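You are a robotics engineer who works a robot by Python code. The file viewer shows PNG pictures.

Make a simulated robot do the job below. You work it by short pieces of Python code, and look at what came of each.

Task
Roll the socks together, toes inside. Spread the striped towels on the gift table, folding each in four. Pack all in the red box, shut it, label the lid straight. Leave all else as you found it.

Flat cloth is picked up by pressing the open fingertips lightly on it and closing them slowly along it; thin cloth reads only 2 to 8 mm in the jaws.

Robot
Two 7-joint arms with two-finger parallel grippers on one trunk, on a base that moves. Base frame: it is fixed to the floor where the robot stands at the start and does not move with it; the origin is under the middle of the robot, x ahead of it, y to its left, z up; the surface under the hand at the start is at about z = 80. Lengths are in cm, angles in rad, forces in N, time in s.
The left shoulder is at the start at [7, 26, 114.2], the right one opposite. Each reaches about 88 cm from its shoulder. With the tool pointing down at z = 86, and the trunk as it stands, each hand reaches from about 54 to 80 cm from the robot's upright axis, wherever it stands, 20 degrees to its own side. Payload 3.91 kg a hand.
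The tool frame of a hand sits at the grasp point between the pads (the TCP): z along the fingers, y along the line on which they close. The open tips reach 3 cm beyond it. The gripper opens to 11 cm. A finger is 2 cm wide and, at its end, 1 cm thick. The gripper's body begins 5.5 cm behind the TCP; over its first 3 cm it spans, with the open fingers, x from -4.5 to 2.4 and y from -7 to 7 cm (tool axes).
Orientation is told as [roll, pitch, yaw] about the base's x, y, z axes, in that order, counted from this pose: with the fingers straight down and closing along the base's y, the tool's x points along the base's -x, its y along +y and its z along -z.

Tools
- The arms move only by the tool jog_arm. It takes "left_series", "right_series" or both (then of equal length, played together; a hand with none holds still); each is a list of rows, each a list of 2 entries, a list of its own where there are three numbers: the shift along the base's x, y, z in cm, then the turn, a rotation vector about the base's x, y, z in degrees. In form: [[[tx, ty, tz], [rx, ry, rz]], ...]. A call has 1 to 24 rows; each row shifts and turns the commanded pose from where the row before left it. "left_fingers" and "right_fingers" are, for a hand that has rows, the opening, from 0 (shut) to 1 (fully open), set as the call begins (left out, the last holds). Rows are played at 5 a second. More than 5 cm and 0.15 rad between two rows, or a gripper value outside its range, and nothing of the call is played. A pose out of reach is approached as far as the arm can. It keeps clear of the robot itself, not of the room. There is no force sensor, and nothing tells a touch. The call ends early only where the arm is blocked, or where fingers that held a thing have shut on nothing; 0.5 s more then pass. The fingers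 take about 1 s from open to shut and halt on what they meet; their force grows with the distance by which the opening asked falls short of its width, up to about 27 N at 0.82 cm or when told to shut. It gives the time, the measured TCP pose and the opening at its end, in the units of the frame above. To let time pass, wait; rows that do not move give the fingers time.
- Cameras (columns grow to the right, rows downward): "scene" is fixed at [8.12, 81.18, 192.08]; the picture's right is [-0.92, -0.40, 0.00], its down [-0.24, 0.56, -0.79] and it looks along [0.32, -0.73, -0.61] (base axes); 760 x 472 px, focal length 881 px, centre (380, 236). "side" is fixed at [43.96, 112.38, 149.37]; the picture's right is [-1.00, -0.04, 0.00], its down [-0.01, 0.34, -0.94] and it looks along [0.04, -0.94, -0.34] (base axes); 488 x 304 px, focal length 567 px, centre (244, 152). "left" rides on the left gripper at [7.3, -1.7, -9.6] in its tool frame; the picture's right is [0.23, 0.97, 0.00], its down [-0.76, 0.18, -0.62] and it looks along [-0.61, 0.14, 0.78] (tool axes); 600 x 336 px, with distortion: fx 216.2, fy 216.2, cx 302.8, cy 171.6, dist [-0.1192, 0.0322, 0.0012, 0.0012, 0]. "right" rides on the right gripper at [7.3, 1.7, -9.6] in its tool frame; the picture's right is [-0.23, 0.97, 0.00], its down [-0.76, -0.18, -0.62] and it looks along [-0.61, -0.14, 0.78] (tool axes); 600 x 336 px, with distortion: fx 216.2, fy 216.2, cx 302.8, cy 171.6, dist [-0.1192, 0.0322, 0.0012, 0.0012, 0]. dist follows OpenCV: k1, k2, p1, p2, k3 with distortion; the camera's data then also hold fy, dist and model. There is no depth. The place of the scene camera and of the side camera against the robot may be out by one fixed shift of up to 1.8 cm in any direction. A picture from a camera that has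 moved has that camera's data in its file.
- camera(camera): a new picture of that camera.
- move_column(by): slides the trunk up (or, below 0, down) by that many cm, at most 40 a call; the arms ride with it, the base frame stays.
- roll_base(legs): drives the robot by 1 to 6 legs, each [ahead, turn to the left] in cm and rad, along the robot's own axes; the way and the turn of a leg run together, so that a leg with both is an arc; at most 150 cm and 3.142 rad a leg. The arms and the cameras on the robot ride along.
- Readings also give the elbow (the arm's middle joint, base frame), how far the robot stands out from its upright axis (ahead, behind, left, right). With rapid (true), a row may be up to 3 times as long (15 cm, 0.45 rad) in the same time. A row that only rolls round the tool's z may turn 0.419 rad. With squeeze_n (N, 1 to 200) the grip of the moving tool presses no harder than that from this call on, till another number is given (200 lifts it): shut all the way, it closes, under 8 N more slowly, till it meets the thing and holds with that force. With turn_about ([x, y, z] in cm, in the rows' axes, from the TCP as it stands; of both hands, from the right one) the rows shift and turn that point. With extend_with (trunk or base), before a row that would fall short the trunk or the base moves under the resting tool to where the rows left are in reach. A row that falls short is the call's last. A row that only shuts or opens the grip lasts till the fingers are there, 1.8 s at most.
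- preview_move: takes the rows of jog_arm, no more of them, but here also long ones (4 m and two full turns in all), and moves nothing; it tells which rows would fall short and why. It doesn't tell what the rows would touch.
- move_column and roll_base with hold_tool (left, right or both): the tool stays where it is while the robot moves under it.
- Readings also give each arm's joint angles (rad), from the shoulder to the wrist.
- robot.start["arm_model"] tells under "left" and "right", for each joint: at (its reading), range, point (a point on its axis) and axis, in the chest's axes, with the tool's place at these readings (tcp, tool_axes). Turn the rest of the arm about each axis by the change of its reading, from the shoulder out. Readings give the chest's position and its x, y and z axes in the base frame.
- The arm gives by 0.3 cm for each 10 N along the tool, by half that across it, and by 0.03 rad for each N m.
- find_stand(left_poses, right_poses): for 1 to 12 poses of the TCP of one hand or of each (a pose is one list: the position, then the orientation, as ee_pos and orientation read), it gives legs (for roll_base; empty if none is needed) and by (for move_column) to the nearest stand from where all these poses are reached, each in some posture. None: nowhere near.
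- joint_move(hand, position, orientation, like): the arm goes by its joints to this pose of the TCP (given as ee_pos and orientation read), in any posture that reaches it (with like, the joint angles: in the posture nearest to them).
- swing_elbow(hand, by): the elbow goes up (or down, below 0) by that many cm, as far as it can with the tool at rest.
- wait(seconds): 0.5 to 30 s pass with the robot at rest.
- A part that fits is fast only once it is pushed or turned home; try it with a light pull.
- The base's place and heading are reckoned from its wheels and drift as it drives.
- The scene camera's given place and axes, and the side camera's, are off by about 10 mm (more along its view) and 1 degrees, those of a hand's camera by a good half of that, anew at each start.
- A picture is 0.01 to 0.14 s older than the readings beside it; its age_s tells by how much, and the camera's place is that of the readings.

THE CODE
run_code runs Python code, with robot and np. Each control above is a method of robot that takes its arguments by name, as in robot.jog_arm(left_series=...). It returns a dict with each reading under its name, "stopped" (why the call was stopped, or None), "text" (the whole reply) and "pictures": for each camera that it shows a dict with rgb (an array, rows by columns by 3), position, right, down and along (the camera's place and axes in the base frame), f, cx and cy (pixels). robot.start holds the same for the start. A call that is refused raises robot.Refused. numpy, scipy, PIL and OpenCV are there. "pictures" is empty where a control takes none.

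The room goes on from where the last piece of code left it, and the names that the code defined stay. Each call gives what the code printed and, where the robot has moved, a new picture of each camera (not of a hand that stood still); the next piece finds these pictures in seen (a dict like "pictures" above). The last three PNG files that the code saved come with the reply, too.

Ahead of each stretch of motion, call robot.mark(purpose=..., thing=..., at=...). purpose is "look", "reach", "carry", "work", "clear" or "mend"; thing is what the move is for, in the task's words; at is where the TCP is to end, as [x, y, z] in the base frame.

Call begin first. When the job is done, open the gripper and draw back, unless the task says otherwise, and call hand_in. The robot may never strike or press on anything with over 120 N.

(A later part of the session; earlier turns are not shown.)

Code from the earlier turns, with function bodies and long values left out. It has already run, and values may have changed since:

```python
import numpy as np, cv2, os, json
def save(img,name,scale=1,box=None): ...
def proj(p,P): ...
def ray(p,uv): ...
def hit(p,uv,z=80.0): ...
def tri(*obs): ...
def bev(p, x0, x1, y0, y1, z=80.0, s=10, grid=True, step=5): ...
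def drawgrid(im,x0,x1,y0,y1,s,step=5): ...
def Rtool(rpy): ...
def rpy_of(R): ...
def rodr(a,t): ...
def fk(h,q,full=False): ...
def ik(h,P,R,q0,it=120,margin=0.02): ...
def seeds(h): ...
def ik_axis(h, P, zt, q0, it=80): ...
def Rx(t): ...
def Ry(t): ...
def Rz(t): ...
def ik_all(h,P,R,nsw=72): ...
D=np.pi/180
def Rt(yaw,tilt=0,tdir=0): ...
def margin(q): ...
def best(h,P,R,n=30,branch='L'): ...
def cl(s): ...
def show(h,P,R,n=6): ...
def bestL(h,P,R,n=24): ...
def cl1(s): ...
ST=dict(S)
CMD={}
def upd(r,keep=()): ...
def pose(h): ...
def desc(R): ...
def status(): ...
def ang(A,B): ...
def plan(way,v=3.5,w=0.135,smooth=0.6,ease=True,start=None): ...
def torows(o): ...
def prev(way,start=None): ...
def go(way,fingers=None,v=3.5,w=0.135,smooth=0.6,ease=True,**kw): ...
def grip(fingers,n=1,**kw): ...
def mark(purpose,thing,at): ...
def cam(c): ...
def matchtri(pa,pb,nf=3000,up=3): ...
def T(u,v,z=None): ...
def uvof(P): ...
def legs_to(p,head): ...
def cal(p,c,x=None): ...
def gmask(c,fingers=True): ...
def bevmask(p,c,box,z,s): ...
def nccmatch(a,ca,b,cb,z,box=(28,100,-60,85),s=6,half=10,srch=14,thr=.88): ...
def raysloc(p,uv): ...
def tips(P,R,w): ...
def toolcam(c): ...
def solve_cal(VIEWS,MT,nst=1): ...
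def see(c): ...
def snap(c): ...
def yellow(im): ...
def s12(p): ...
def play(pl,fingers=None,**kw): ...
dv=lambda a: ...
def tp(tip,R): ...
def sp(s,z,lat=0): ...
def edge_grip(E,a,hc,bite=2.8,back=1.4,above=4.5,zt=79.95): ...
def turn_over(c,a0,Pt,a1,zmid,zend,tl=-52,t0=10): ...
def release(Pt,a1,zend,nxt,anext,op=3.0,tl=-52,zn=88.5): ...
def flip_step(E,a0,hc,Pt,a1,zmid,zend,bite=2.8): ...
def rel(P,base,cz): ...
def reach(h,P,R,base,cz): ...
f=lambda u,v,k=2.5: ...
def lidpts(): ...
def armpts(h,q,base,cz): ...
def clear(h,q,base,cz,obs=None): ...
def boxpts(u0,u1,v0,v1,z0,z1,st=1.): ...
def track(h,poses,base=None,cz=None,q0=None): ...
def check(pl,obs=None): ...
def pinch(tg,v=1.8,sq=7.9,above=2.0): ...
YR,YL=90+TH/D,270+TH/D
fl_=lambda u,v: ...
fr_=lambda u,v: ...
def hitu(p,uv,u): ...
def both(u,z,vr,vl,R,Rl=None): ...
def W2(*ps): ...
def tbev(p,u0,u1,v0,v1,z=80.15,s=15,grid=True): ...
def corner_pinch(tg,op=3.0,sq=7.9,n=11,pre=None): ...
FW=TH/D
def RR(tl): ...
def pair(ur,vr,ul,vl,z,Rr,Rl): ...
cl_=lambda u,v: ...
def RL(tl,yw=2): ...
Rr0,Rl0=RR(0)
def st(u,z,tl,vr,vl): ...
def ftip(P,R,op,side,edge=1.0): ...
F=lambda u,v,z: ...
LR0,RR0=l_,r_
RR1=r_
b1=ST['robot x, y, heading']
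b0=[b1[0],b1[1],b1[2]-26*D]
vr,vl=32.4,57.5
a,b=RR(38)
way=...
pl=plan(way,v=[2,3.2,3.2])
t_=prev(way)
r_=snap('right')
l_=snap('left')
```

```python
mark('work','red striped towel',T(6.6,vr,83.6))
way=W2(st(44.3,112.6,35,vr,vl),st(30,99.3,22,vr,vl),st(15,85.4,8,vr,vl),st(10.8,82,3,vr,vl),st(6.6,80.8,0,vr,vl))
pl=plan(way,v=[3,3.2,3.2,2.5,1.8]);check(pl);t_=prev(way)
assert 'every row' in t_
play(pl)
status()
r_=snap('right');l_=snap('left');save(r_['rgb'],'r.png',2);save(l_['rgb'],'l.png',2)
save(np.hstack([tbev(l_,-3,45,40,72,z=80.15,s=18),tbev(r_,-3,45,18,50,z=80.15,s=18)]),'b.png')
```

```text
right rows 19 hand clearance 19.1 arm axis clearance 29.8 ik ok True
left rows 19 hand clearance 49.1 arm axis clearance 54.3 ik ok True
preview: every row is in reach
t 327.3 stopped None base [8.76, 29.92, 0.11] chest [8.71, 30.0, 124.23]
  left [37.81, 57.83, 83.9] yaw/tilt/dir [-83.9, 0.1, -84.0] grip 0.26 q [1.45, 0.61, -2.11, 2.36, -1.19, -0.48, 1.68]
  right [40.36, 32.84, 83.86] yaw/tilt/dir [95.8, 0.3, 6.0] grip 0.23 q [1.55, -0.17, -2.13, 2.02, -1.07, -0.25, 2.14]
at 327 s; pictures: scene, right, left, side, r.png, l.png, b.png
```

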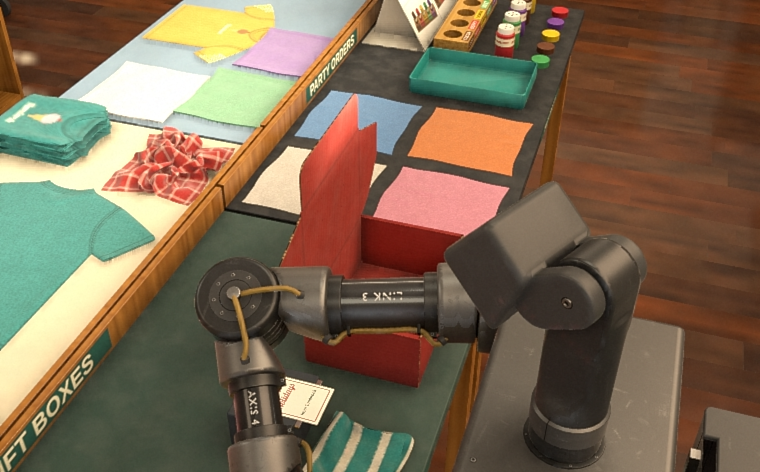

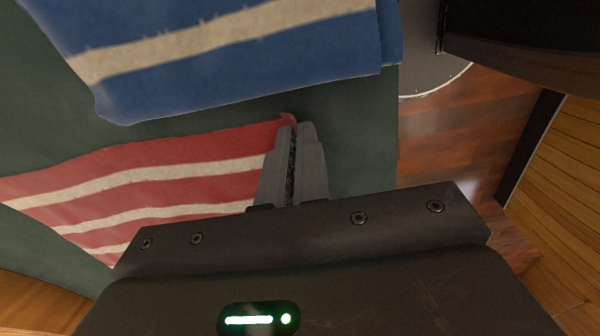

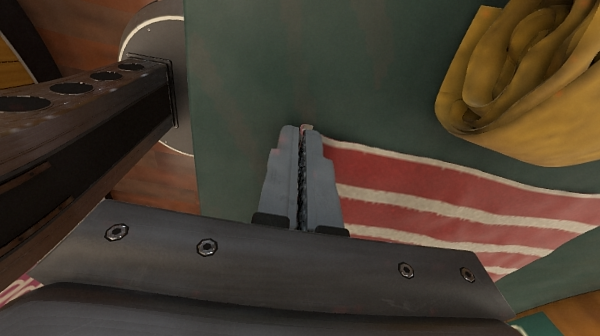

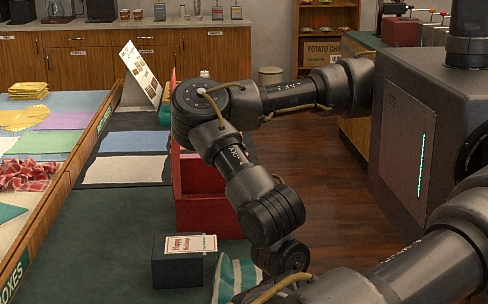

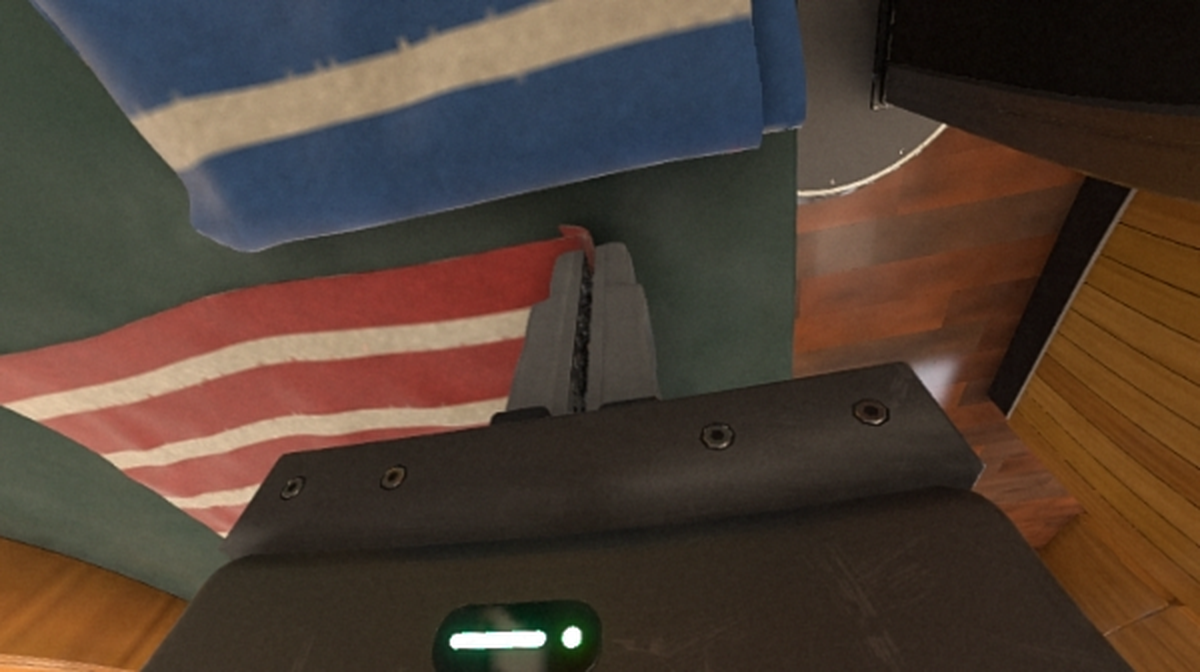

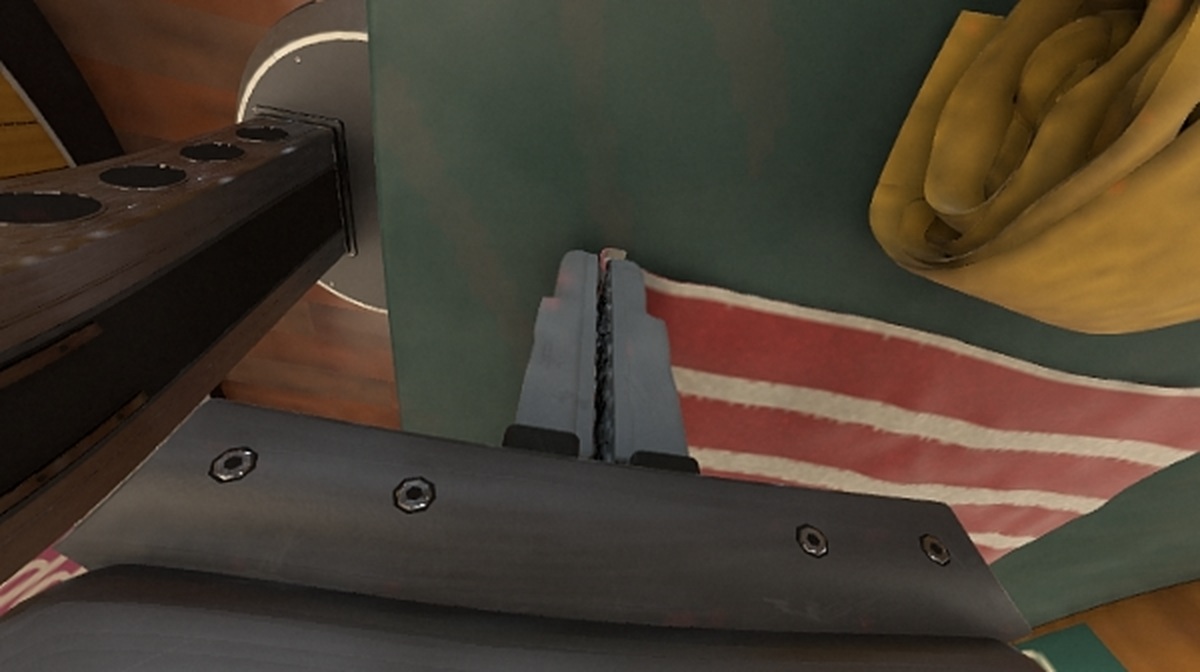

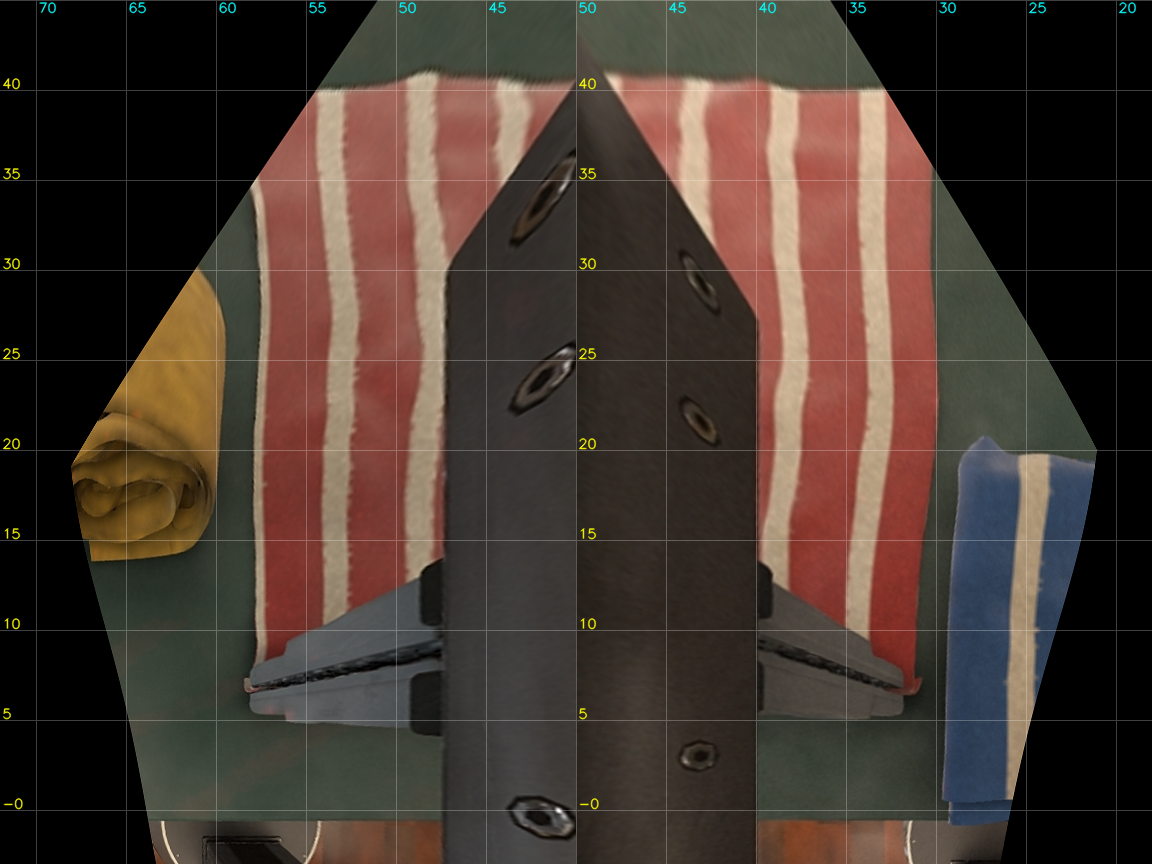

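```python
go(W2(st(6.5,80.04,0,vr-.1,vl+.1)),v=1.0,ease=False)
go(W2(st(4.4,80.04,0,vr-.1,vl+.1)),fingers={'right':4.2,'left':4.2},v=.75,ease=False,smooth=.1)
mark('reach','red striped towel',T(28,32,101))
way=W2(st(4.6,83,0,vr,vl),st(14,93,0,vr,vl),st(28,97,0,vr,vl))
pl=plan(way,v=[2.2,4,4],w=.145);t_=prev(way)
assert 'every row' in t_
play(pl)
status()
r_=snap('right');l_=snap('left')
save(np.hstack([tbev(l_,-3,47,24,64,s=18),tbev(r_,-3,47,24,64,s=18)]),'b.png')
```

```text
preview: every row is in reach
t 331.5 stopped None base [8.76, 29.92, 0.11] chest [8.7, 30.03, 124.19]
  left [59.02, 60.08, 100.09] yaw/tilt/dir [-83.9, 0.2, -84.0] grip 4.23 q [1.91, 0.52, -2.06, 1.78, -1.2, 0.22, 1.22]
  right [61.59, 35.11, 100.06] yaw/tilt/dir [95.9, 0.1, -84.0] grip 4.23 q [1.87, -0.05, -2.0, 1.46, -1.16, 0.35, 1.52]
at 332 s; pictures: scene, right, left, side, b.png
```

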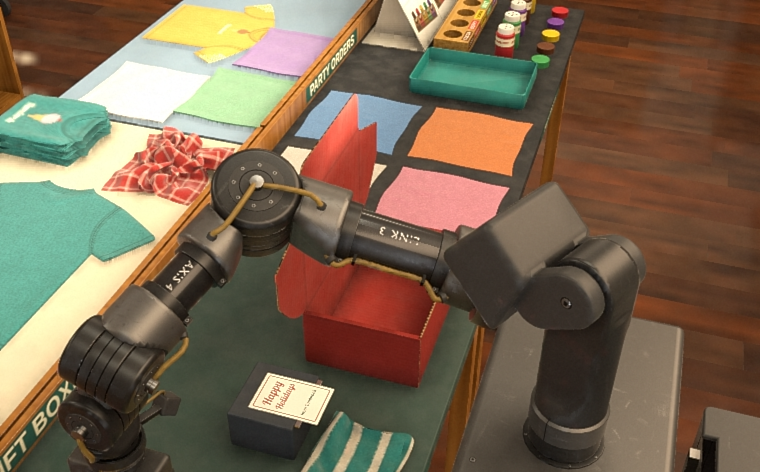

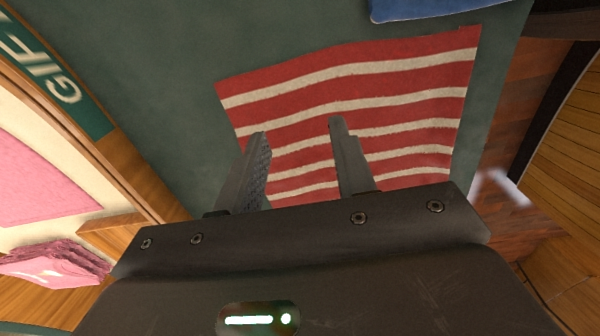

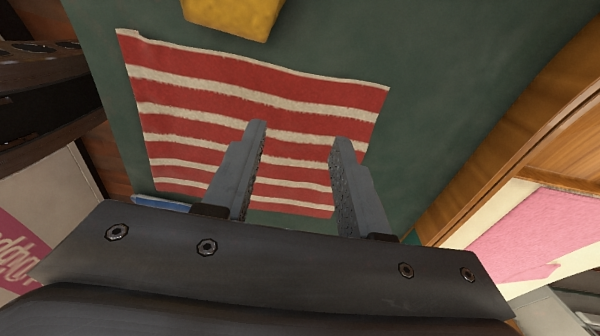

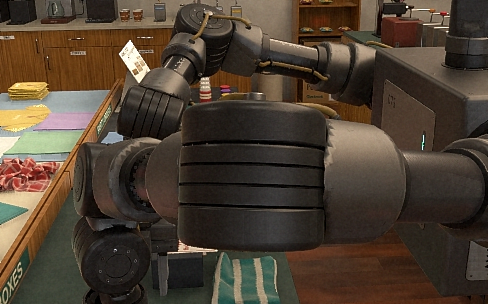

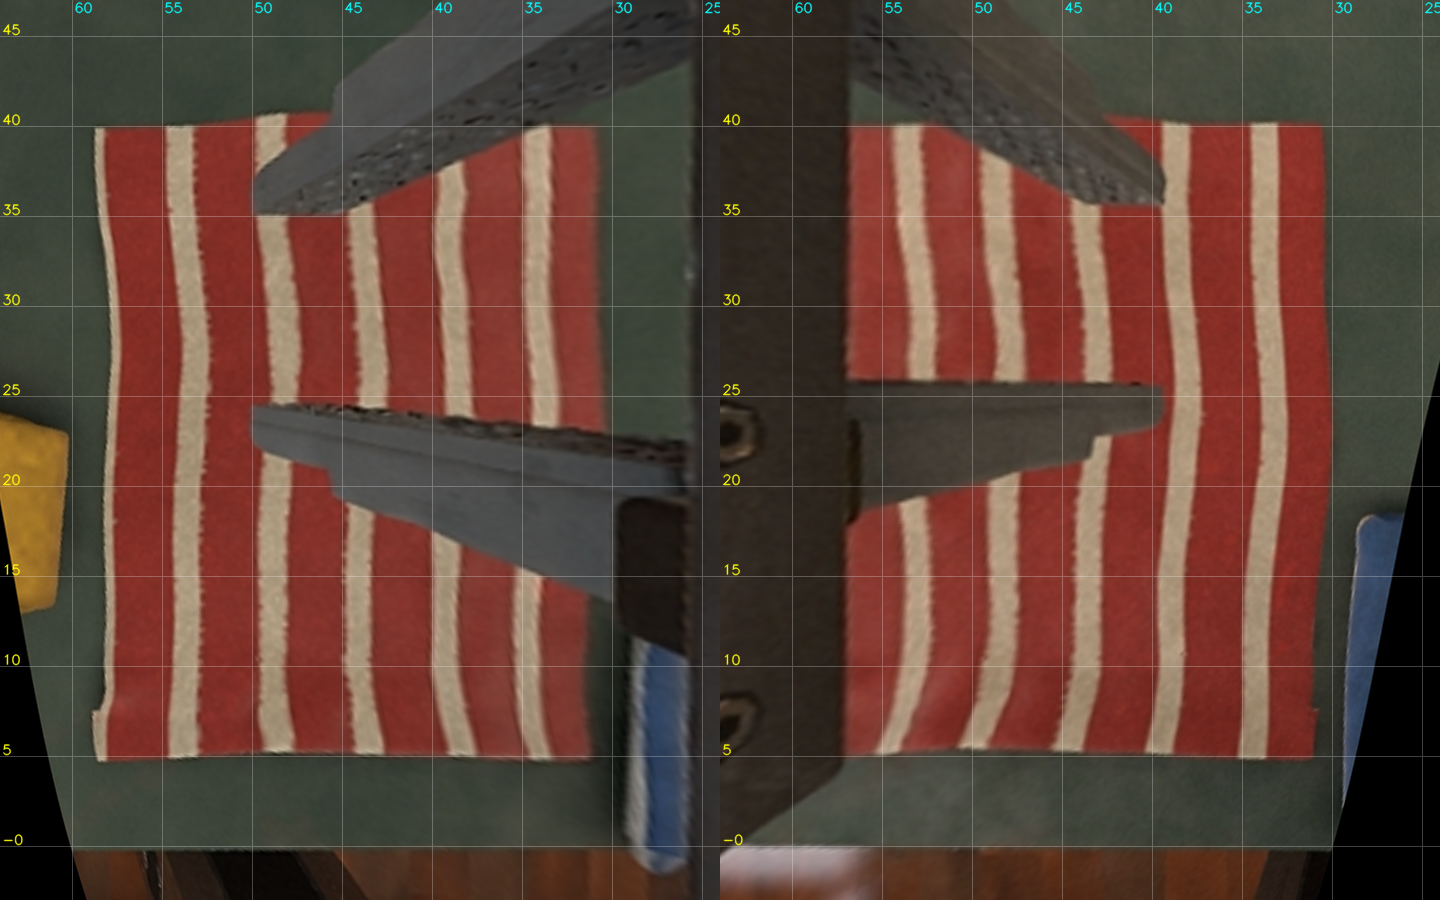

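```python
mark('mend','red striped towel',T(13.5,36,83))
way=W2(st(15,84,0,35.8,53.5),st(13.5,81.3,0,35.8,53.5),st(13.4,80.02,0,35.8,53.5))
go(way,v=[4,2.5,1.2],smooth=.4)
print([(pose(h)[0]-CMD[h][0]).round(2) for h in('right','left')])
go(W2(st(4.0,80.02,0,35.8,53.5)),v=1.7)
go(W2(st(13.5,80.02,0,35.9,53.6)),v=1.5)
mark('reach','red striped towel',T(28,32,99))
go(W2(st(13.8,82.5,0,35.6,53.9),st(29,94,0,32.4,57.2)),v=[2.2,4],fingers={'right':3.6,'left':3.6})
r_=snap('right');l_=snap('left')
save(np.hstack([tbev(l_,-3,47,24,64,s=18),tbev(r_,-3,47,24,64,s=18)]),'b.png')
```

```text
[array([-0.03, -0.1 ,  0.1 ]), array([-0.06, -0.06,  0.13])]
at 340 s; pictures: scene, right, left, side, b.png
```

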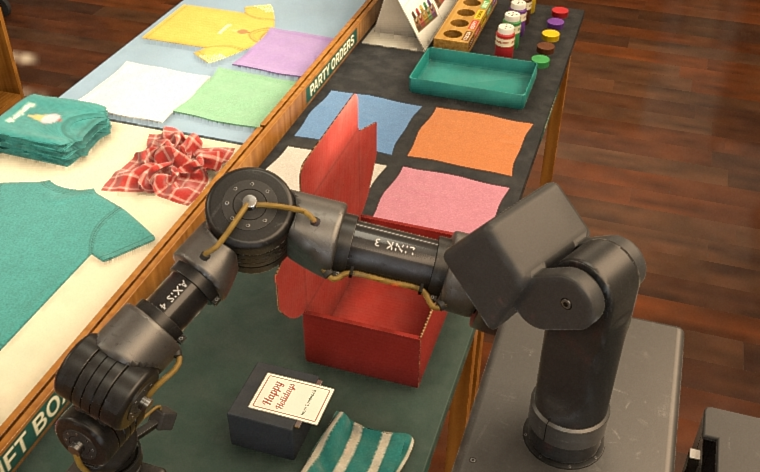

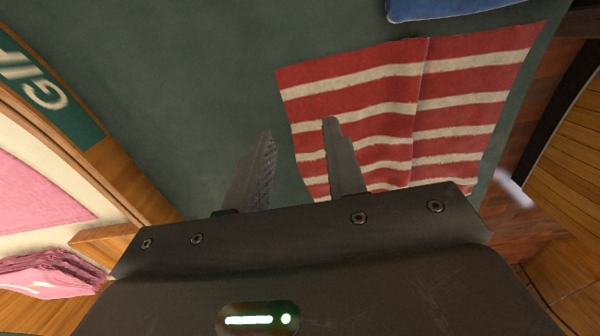

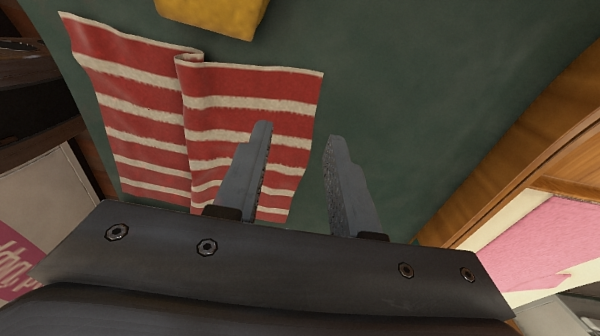

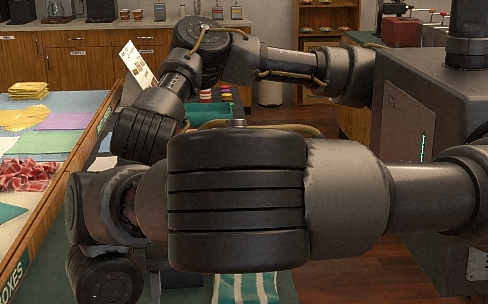

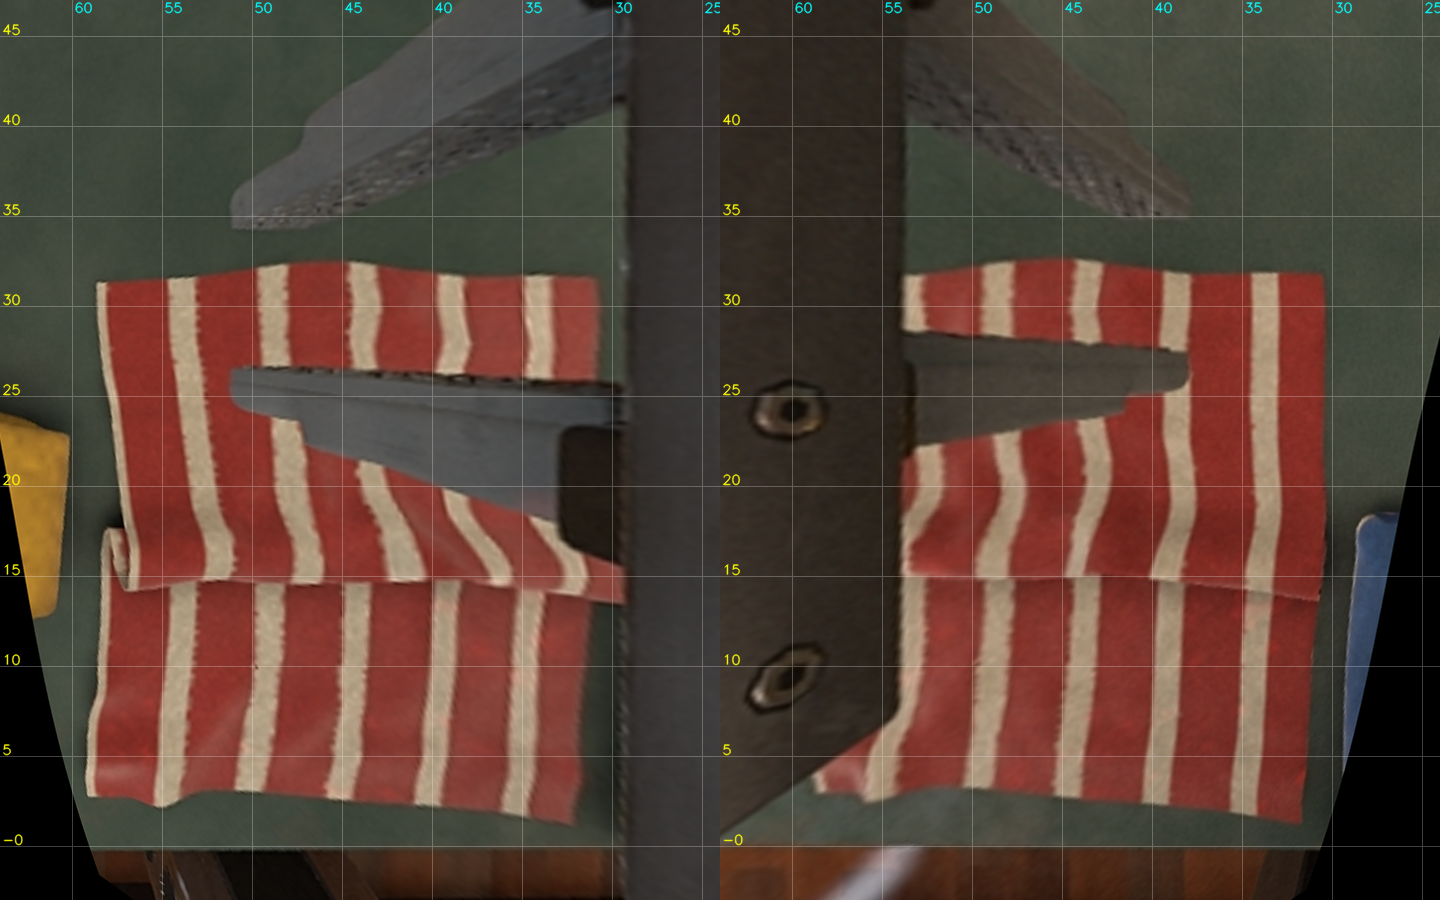

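```python
mark('reach','red striped towel',T(29.7,32,83))
corner_pinch({'right':(T(29.7,32.05),Rr0,79.94,[0,0]),'left':(T(29.25,56.95),Rl0,79.97,[0,0])},op=3.3,n=1)
if min(ST['left_grip_width'],ST['right_grip_width'])>0.15 and max(ST['left_grip_width'],ST['right_grip_width'])<0.5:
    mark('work','red striped towel',T(37.2,32,84))
    way=W2(st(30,83,2,32.05,56.95),st(32.5,87,5,32.1,57.0),st(35,84,4,32.2,57.1),st(37.4,80.7,3,32.3,57.2))
    t_=prev(way);assert 'every row' in t_
    go(way,fingers={'right':0,'left':0},v=[1.8,2.2,2.2,1.6],squeeze_n=24)
    r_=snap('right');l_=snap('left')
    save(np.hstack([tbev(l_,-3,47,40,66,s=18),tbev(r_,-3,47,24,50,s=18)]),'b.png')
status()
```

```text
press {'right': [-0.06, -0.1, 0.19], 'left': [0.01, -0.12, 0.19]}
grip {'right': 0.23, 'left': 0.23} press {'right': [-0.03, -0.06, 0.2], 'left': [-0.08, -0.18, 0.2]} dt 3.0
preview: every row is in reach
t 347.1 stopped None base [8.76, 29.92, 0.11] chest [8.72, 29.99, 124.21]
  left [68.26, 60.58, 83.7] yaw/tilt/dir [-84.1, 3.3, 8.0] grip 0.2 q [1.56, 0.31, -2.19, 1.18, -0.95, 0.17, 0.94]
  right [70.91, 35.89, 83.73] yaw/tilt/dir [96.2, 3.2, 8.0] grip 0.2 q [1.48, -0.25, -2.22, 0.7, -1.03, 0.35, 1.1]
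at 347 s; pictures: scene, right, left, side, a.png, b.png
```

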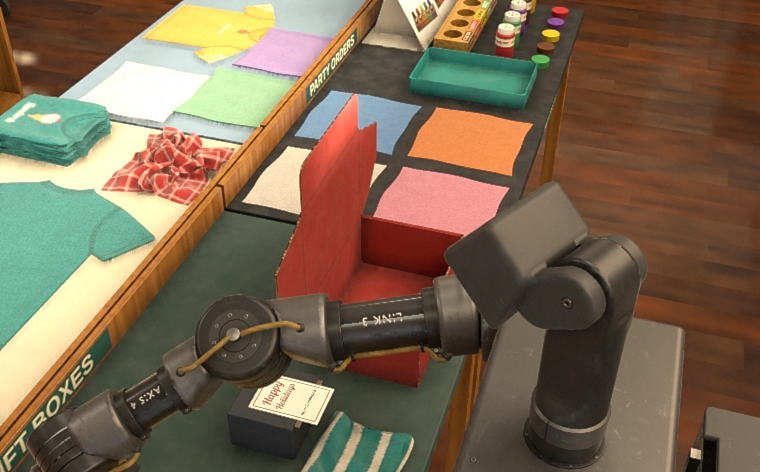

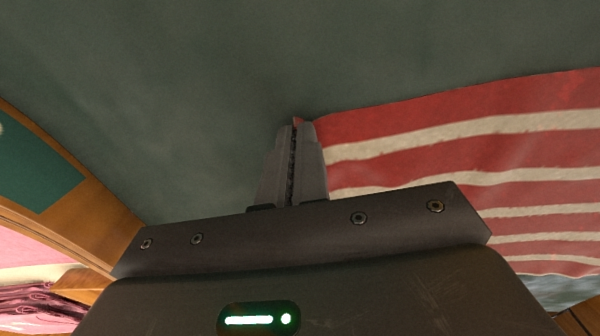

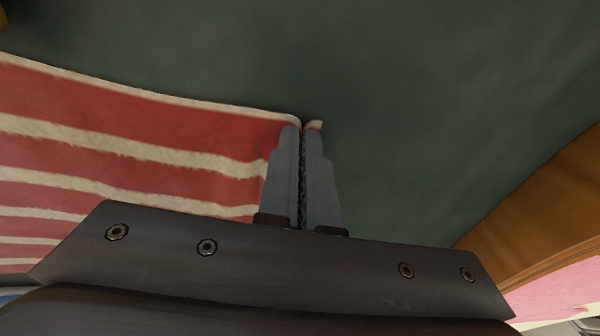

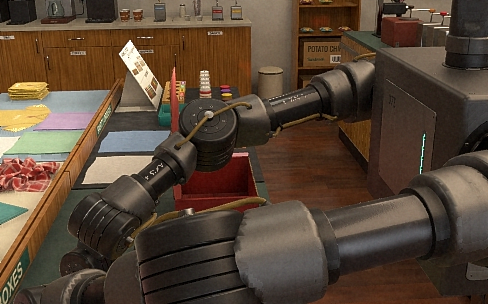

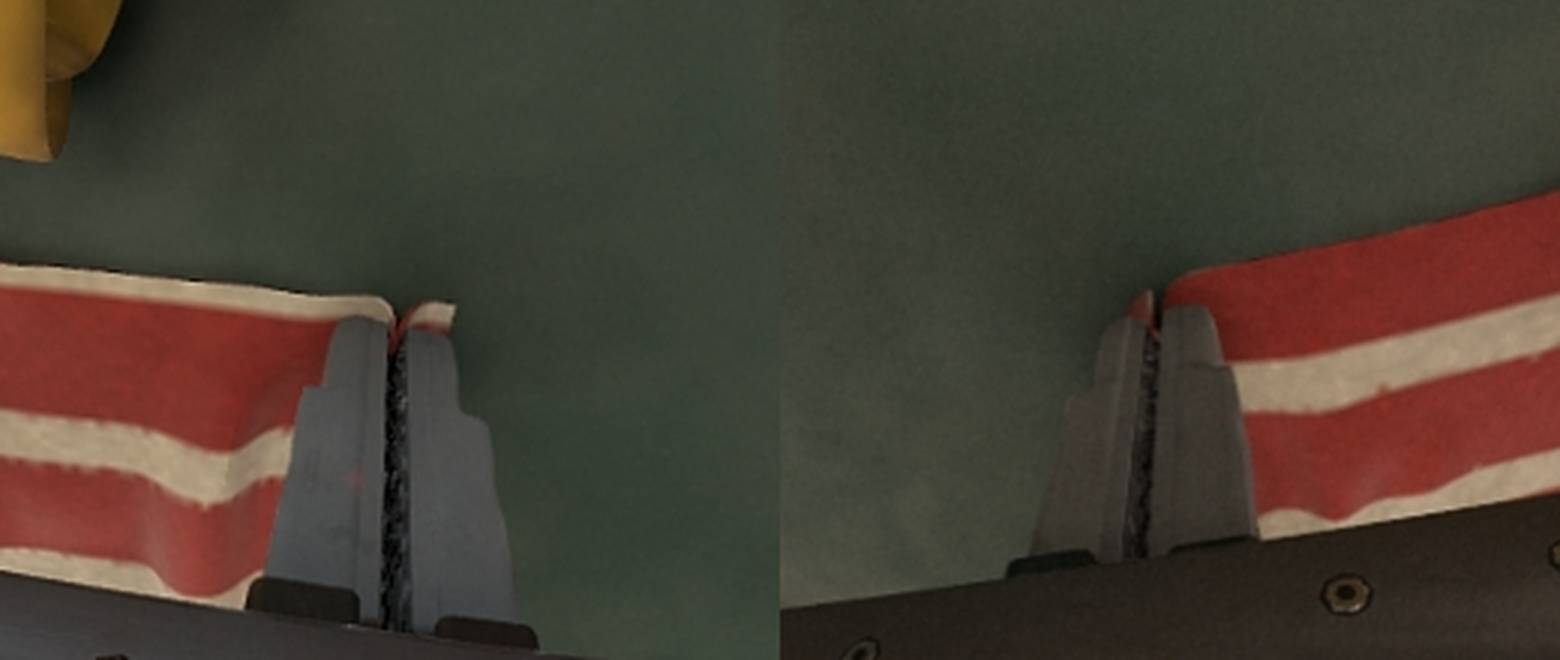

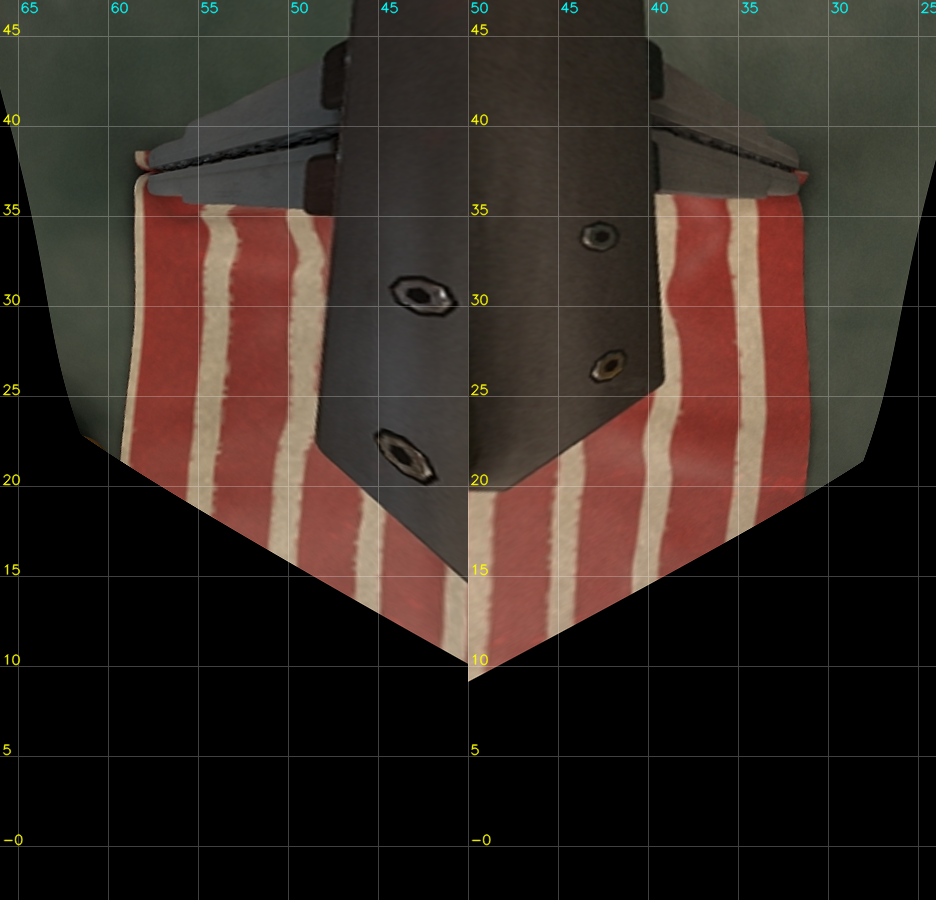

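```python
mark('work','red striped towel',T(7,33.5,84))
way=W2(st(35.3,83.0,4,32.3,57.2),st(22.8,94.0,12,32.7,57.6),st(13.5,86.8,18,33.2,58.0))
pl=plan(way,v=[1.8,2.8,2.8]);t_=prev(way);assert 'every row' in t_
play(pl)
r_=snap('right');l_=snap('left')
save(np.hstack([tbev(l_,-3,30,42,68,s=24),tbev(r_,-3,30,24,50,s=24)]),'b.png');status()
```

```text
preview: every row is in reach
t 350.4 stopped None base [8.76, 29.92, 0.11] chest [8.76, 29.95, 124.15]
  left [43.68, 58.89, 89.65] yaw/tilt/dir [-83.9, 17.9, 6.0] grip 0.2 q [1.67, 0.55, -2.22, 2.47, -1.19, -0.7, 1.85]
  right [46.25, 34.14, 89.62] yaw/tilt/dir [96.0, 17.8, 6.0] grip 0.2 q [1.72, -0.24, -2.09, 2.08, -1.22, -0.37, 2.3]
at 351 s; pictures: scene, right, left, side, b.png
```

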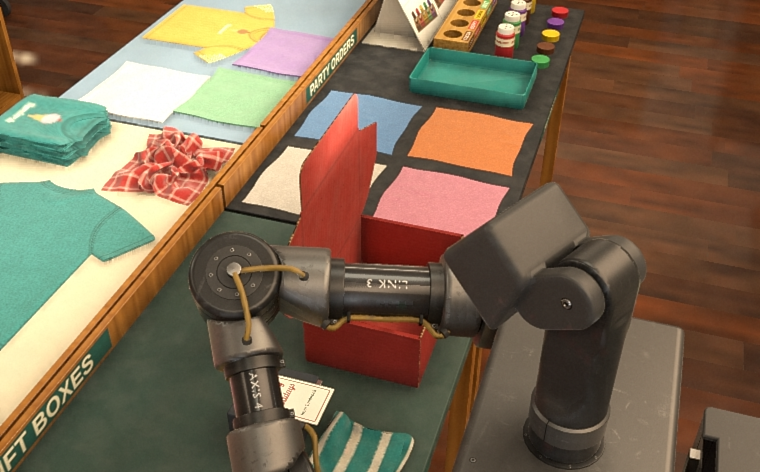

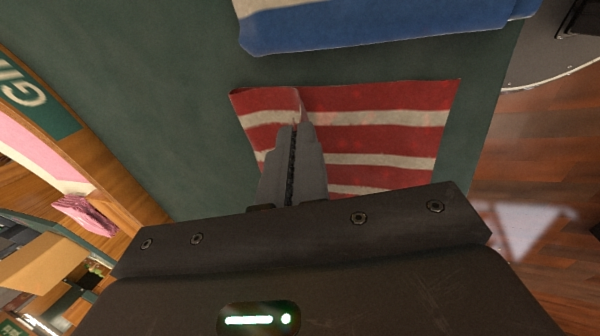

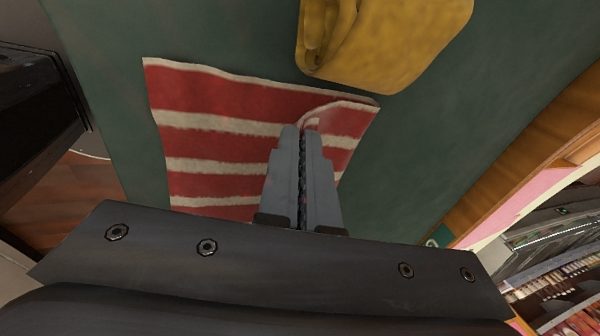

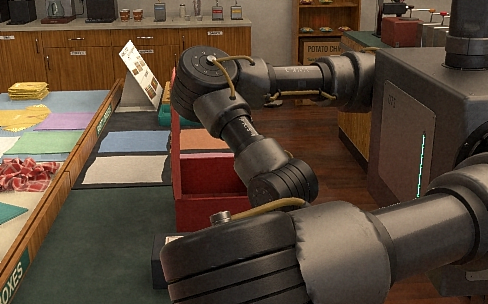

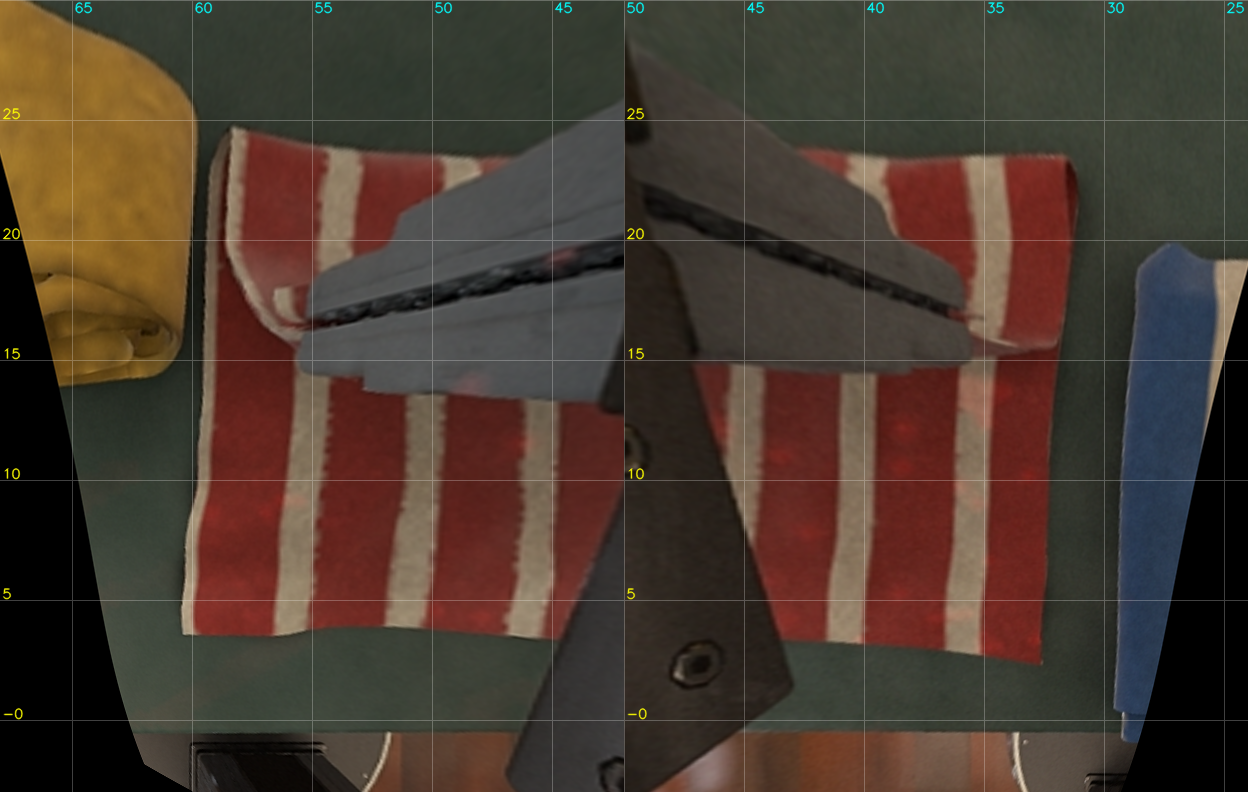

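```python
def s2(ur,ul,z,tl,vr=33.9,vl=58.6):
    a,b=RR(tl);return pair(ur,vr,ul,vl,z,a,b)
way=W2(s2(9.0,10.2,83.6,18,33.7,58.4),s2(6.5,7.8,81.5,16))
t_=prev(way);assert 'every row' in t_
go(way,v=[2.2,1.6])
go(W2(s2(6.3,7.6,81.3,4)),fingers={'right':5.2,'left':5.2},v=1,w=.075,ease=False,smooth=.1)
r_=snap('right');l_=snap('left')
save(np.hstack([l_['rgb'][40:220,170:430],r_['rgb'][40:220,170:430]]),'a.png',3)
save(np.hstack([tbev(l_,-3,20,46,66,z=80.3,s=32),tbev(r_,-3,20,26,46,z=80.3,s=32)]),'b.png')
```

```text
preview: every row is in reach
at 354 s; pictures: scene, right, left, side, a.png, b.png
```

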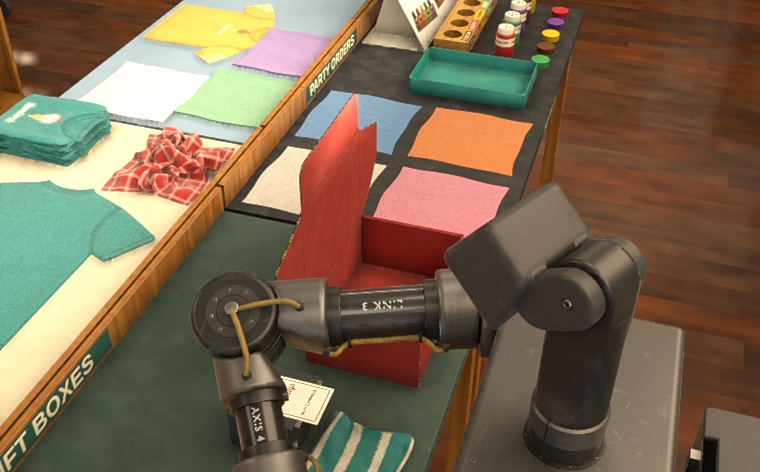

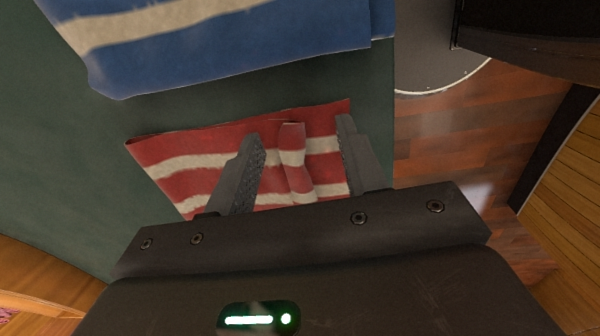

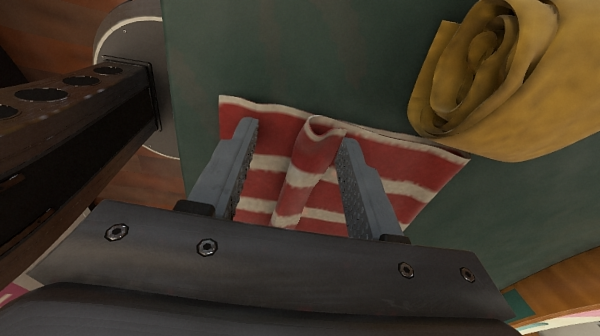

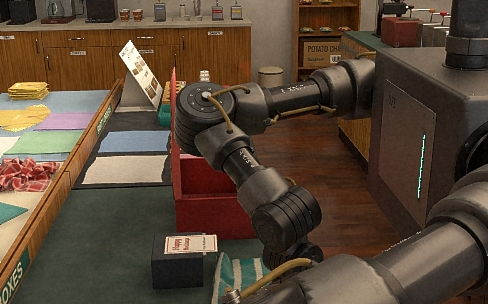

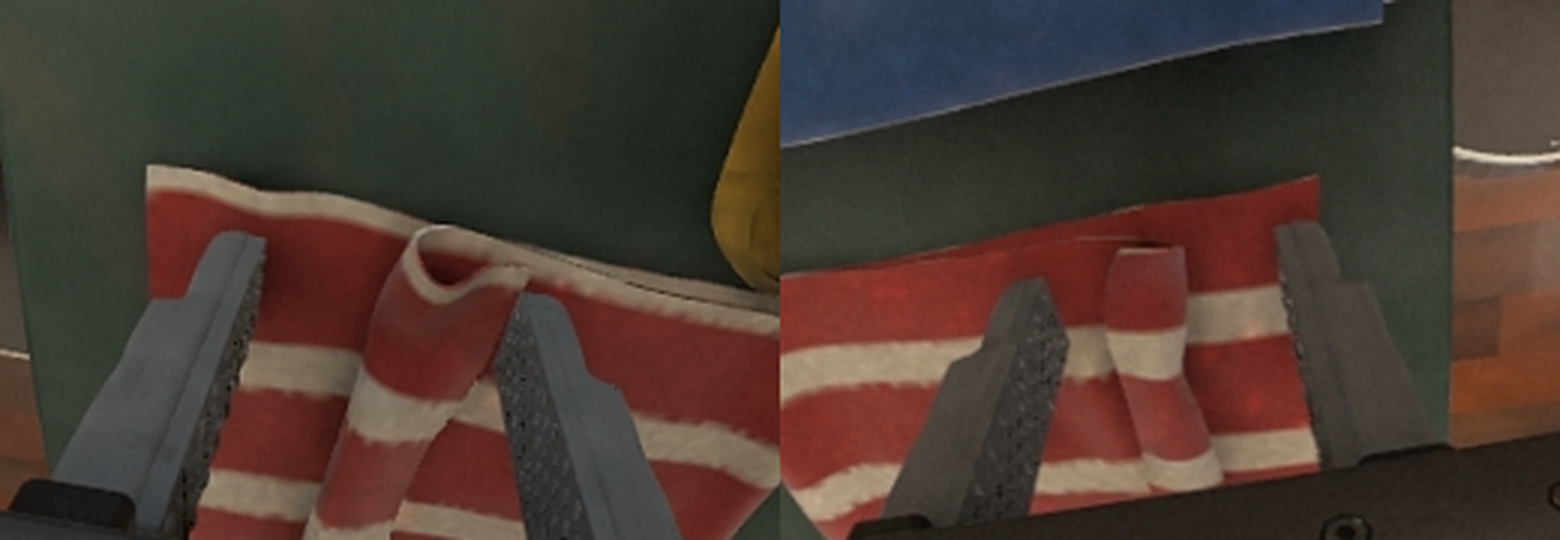

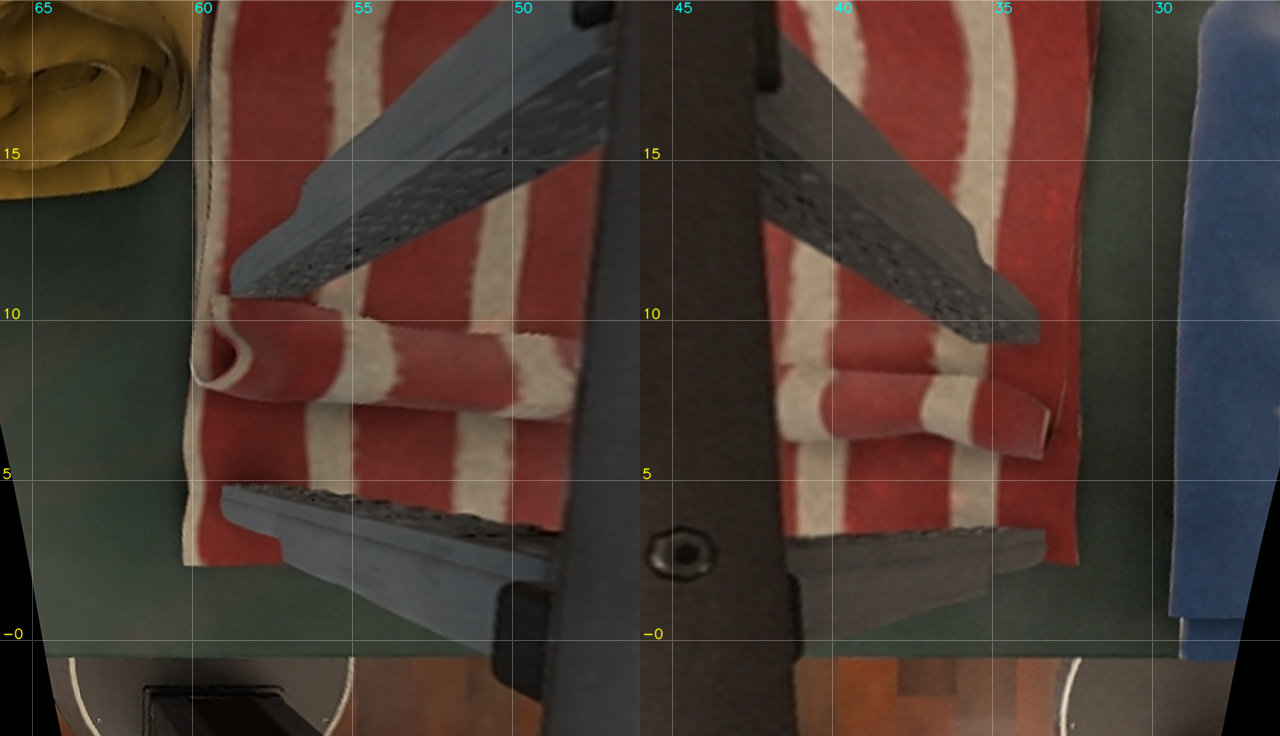

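```python
w1=W2(s2(6.3,8.2,81.1,1),s2(6.2,8.2,80.56,0),s2(3.4,4.9,80.6,0))
w2=W2(s2(1.9,2.7,80.6,0))
t_=prev({h:w1[h]+w2[h] for h in w1});assert 'every row' in t_
go(w1,v=[.7,.6,1.0],smooth=.1,ease=False)
go(w2,fingers={'right':2.0,'left':2.0},v=.9,smooth=.1,ease=False)
r_=snap('right');l_=snap('left')
save(np.hstack([l_['rgb'][40:220,170:430],r_['rgb'][40:220,170:430]]),'a.png',3)
save(np.hstack([tbev(l_,-3,20,46,66,z=80.3,s=32),tbev(r_,-3,20,26,46,z=80.3,s=32)]),'b.png')
```

```text
preview: every row is in reach
at 356 s; pictures: scene, right, left, side, a.png, b.png
```

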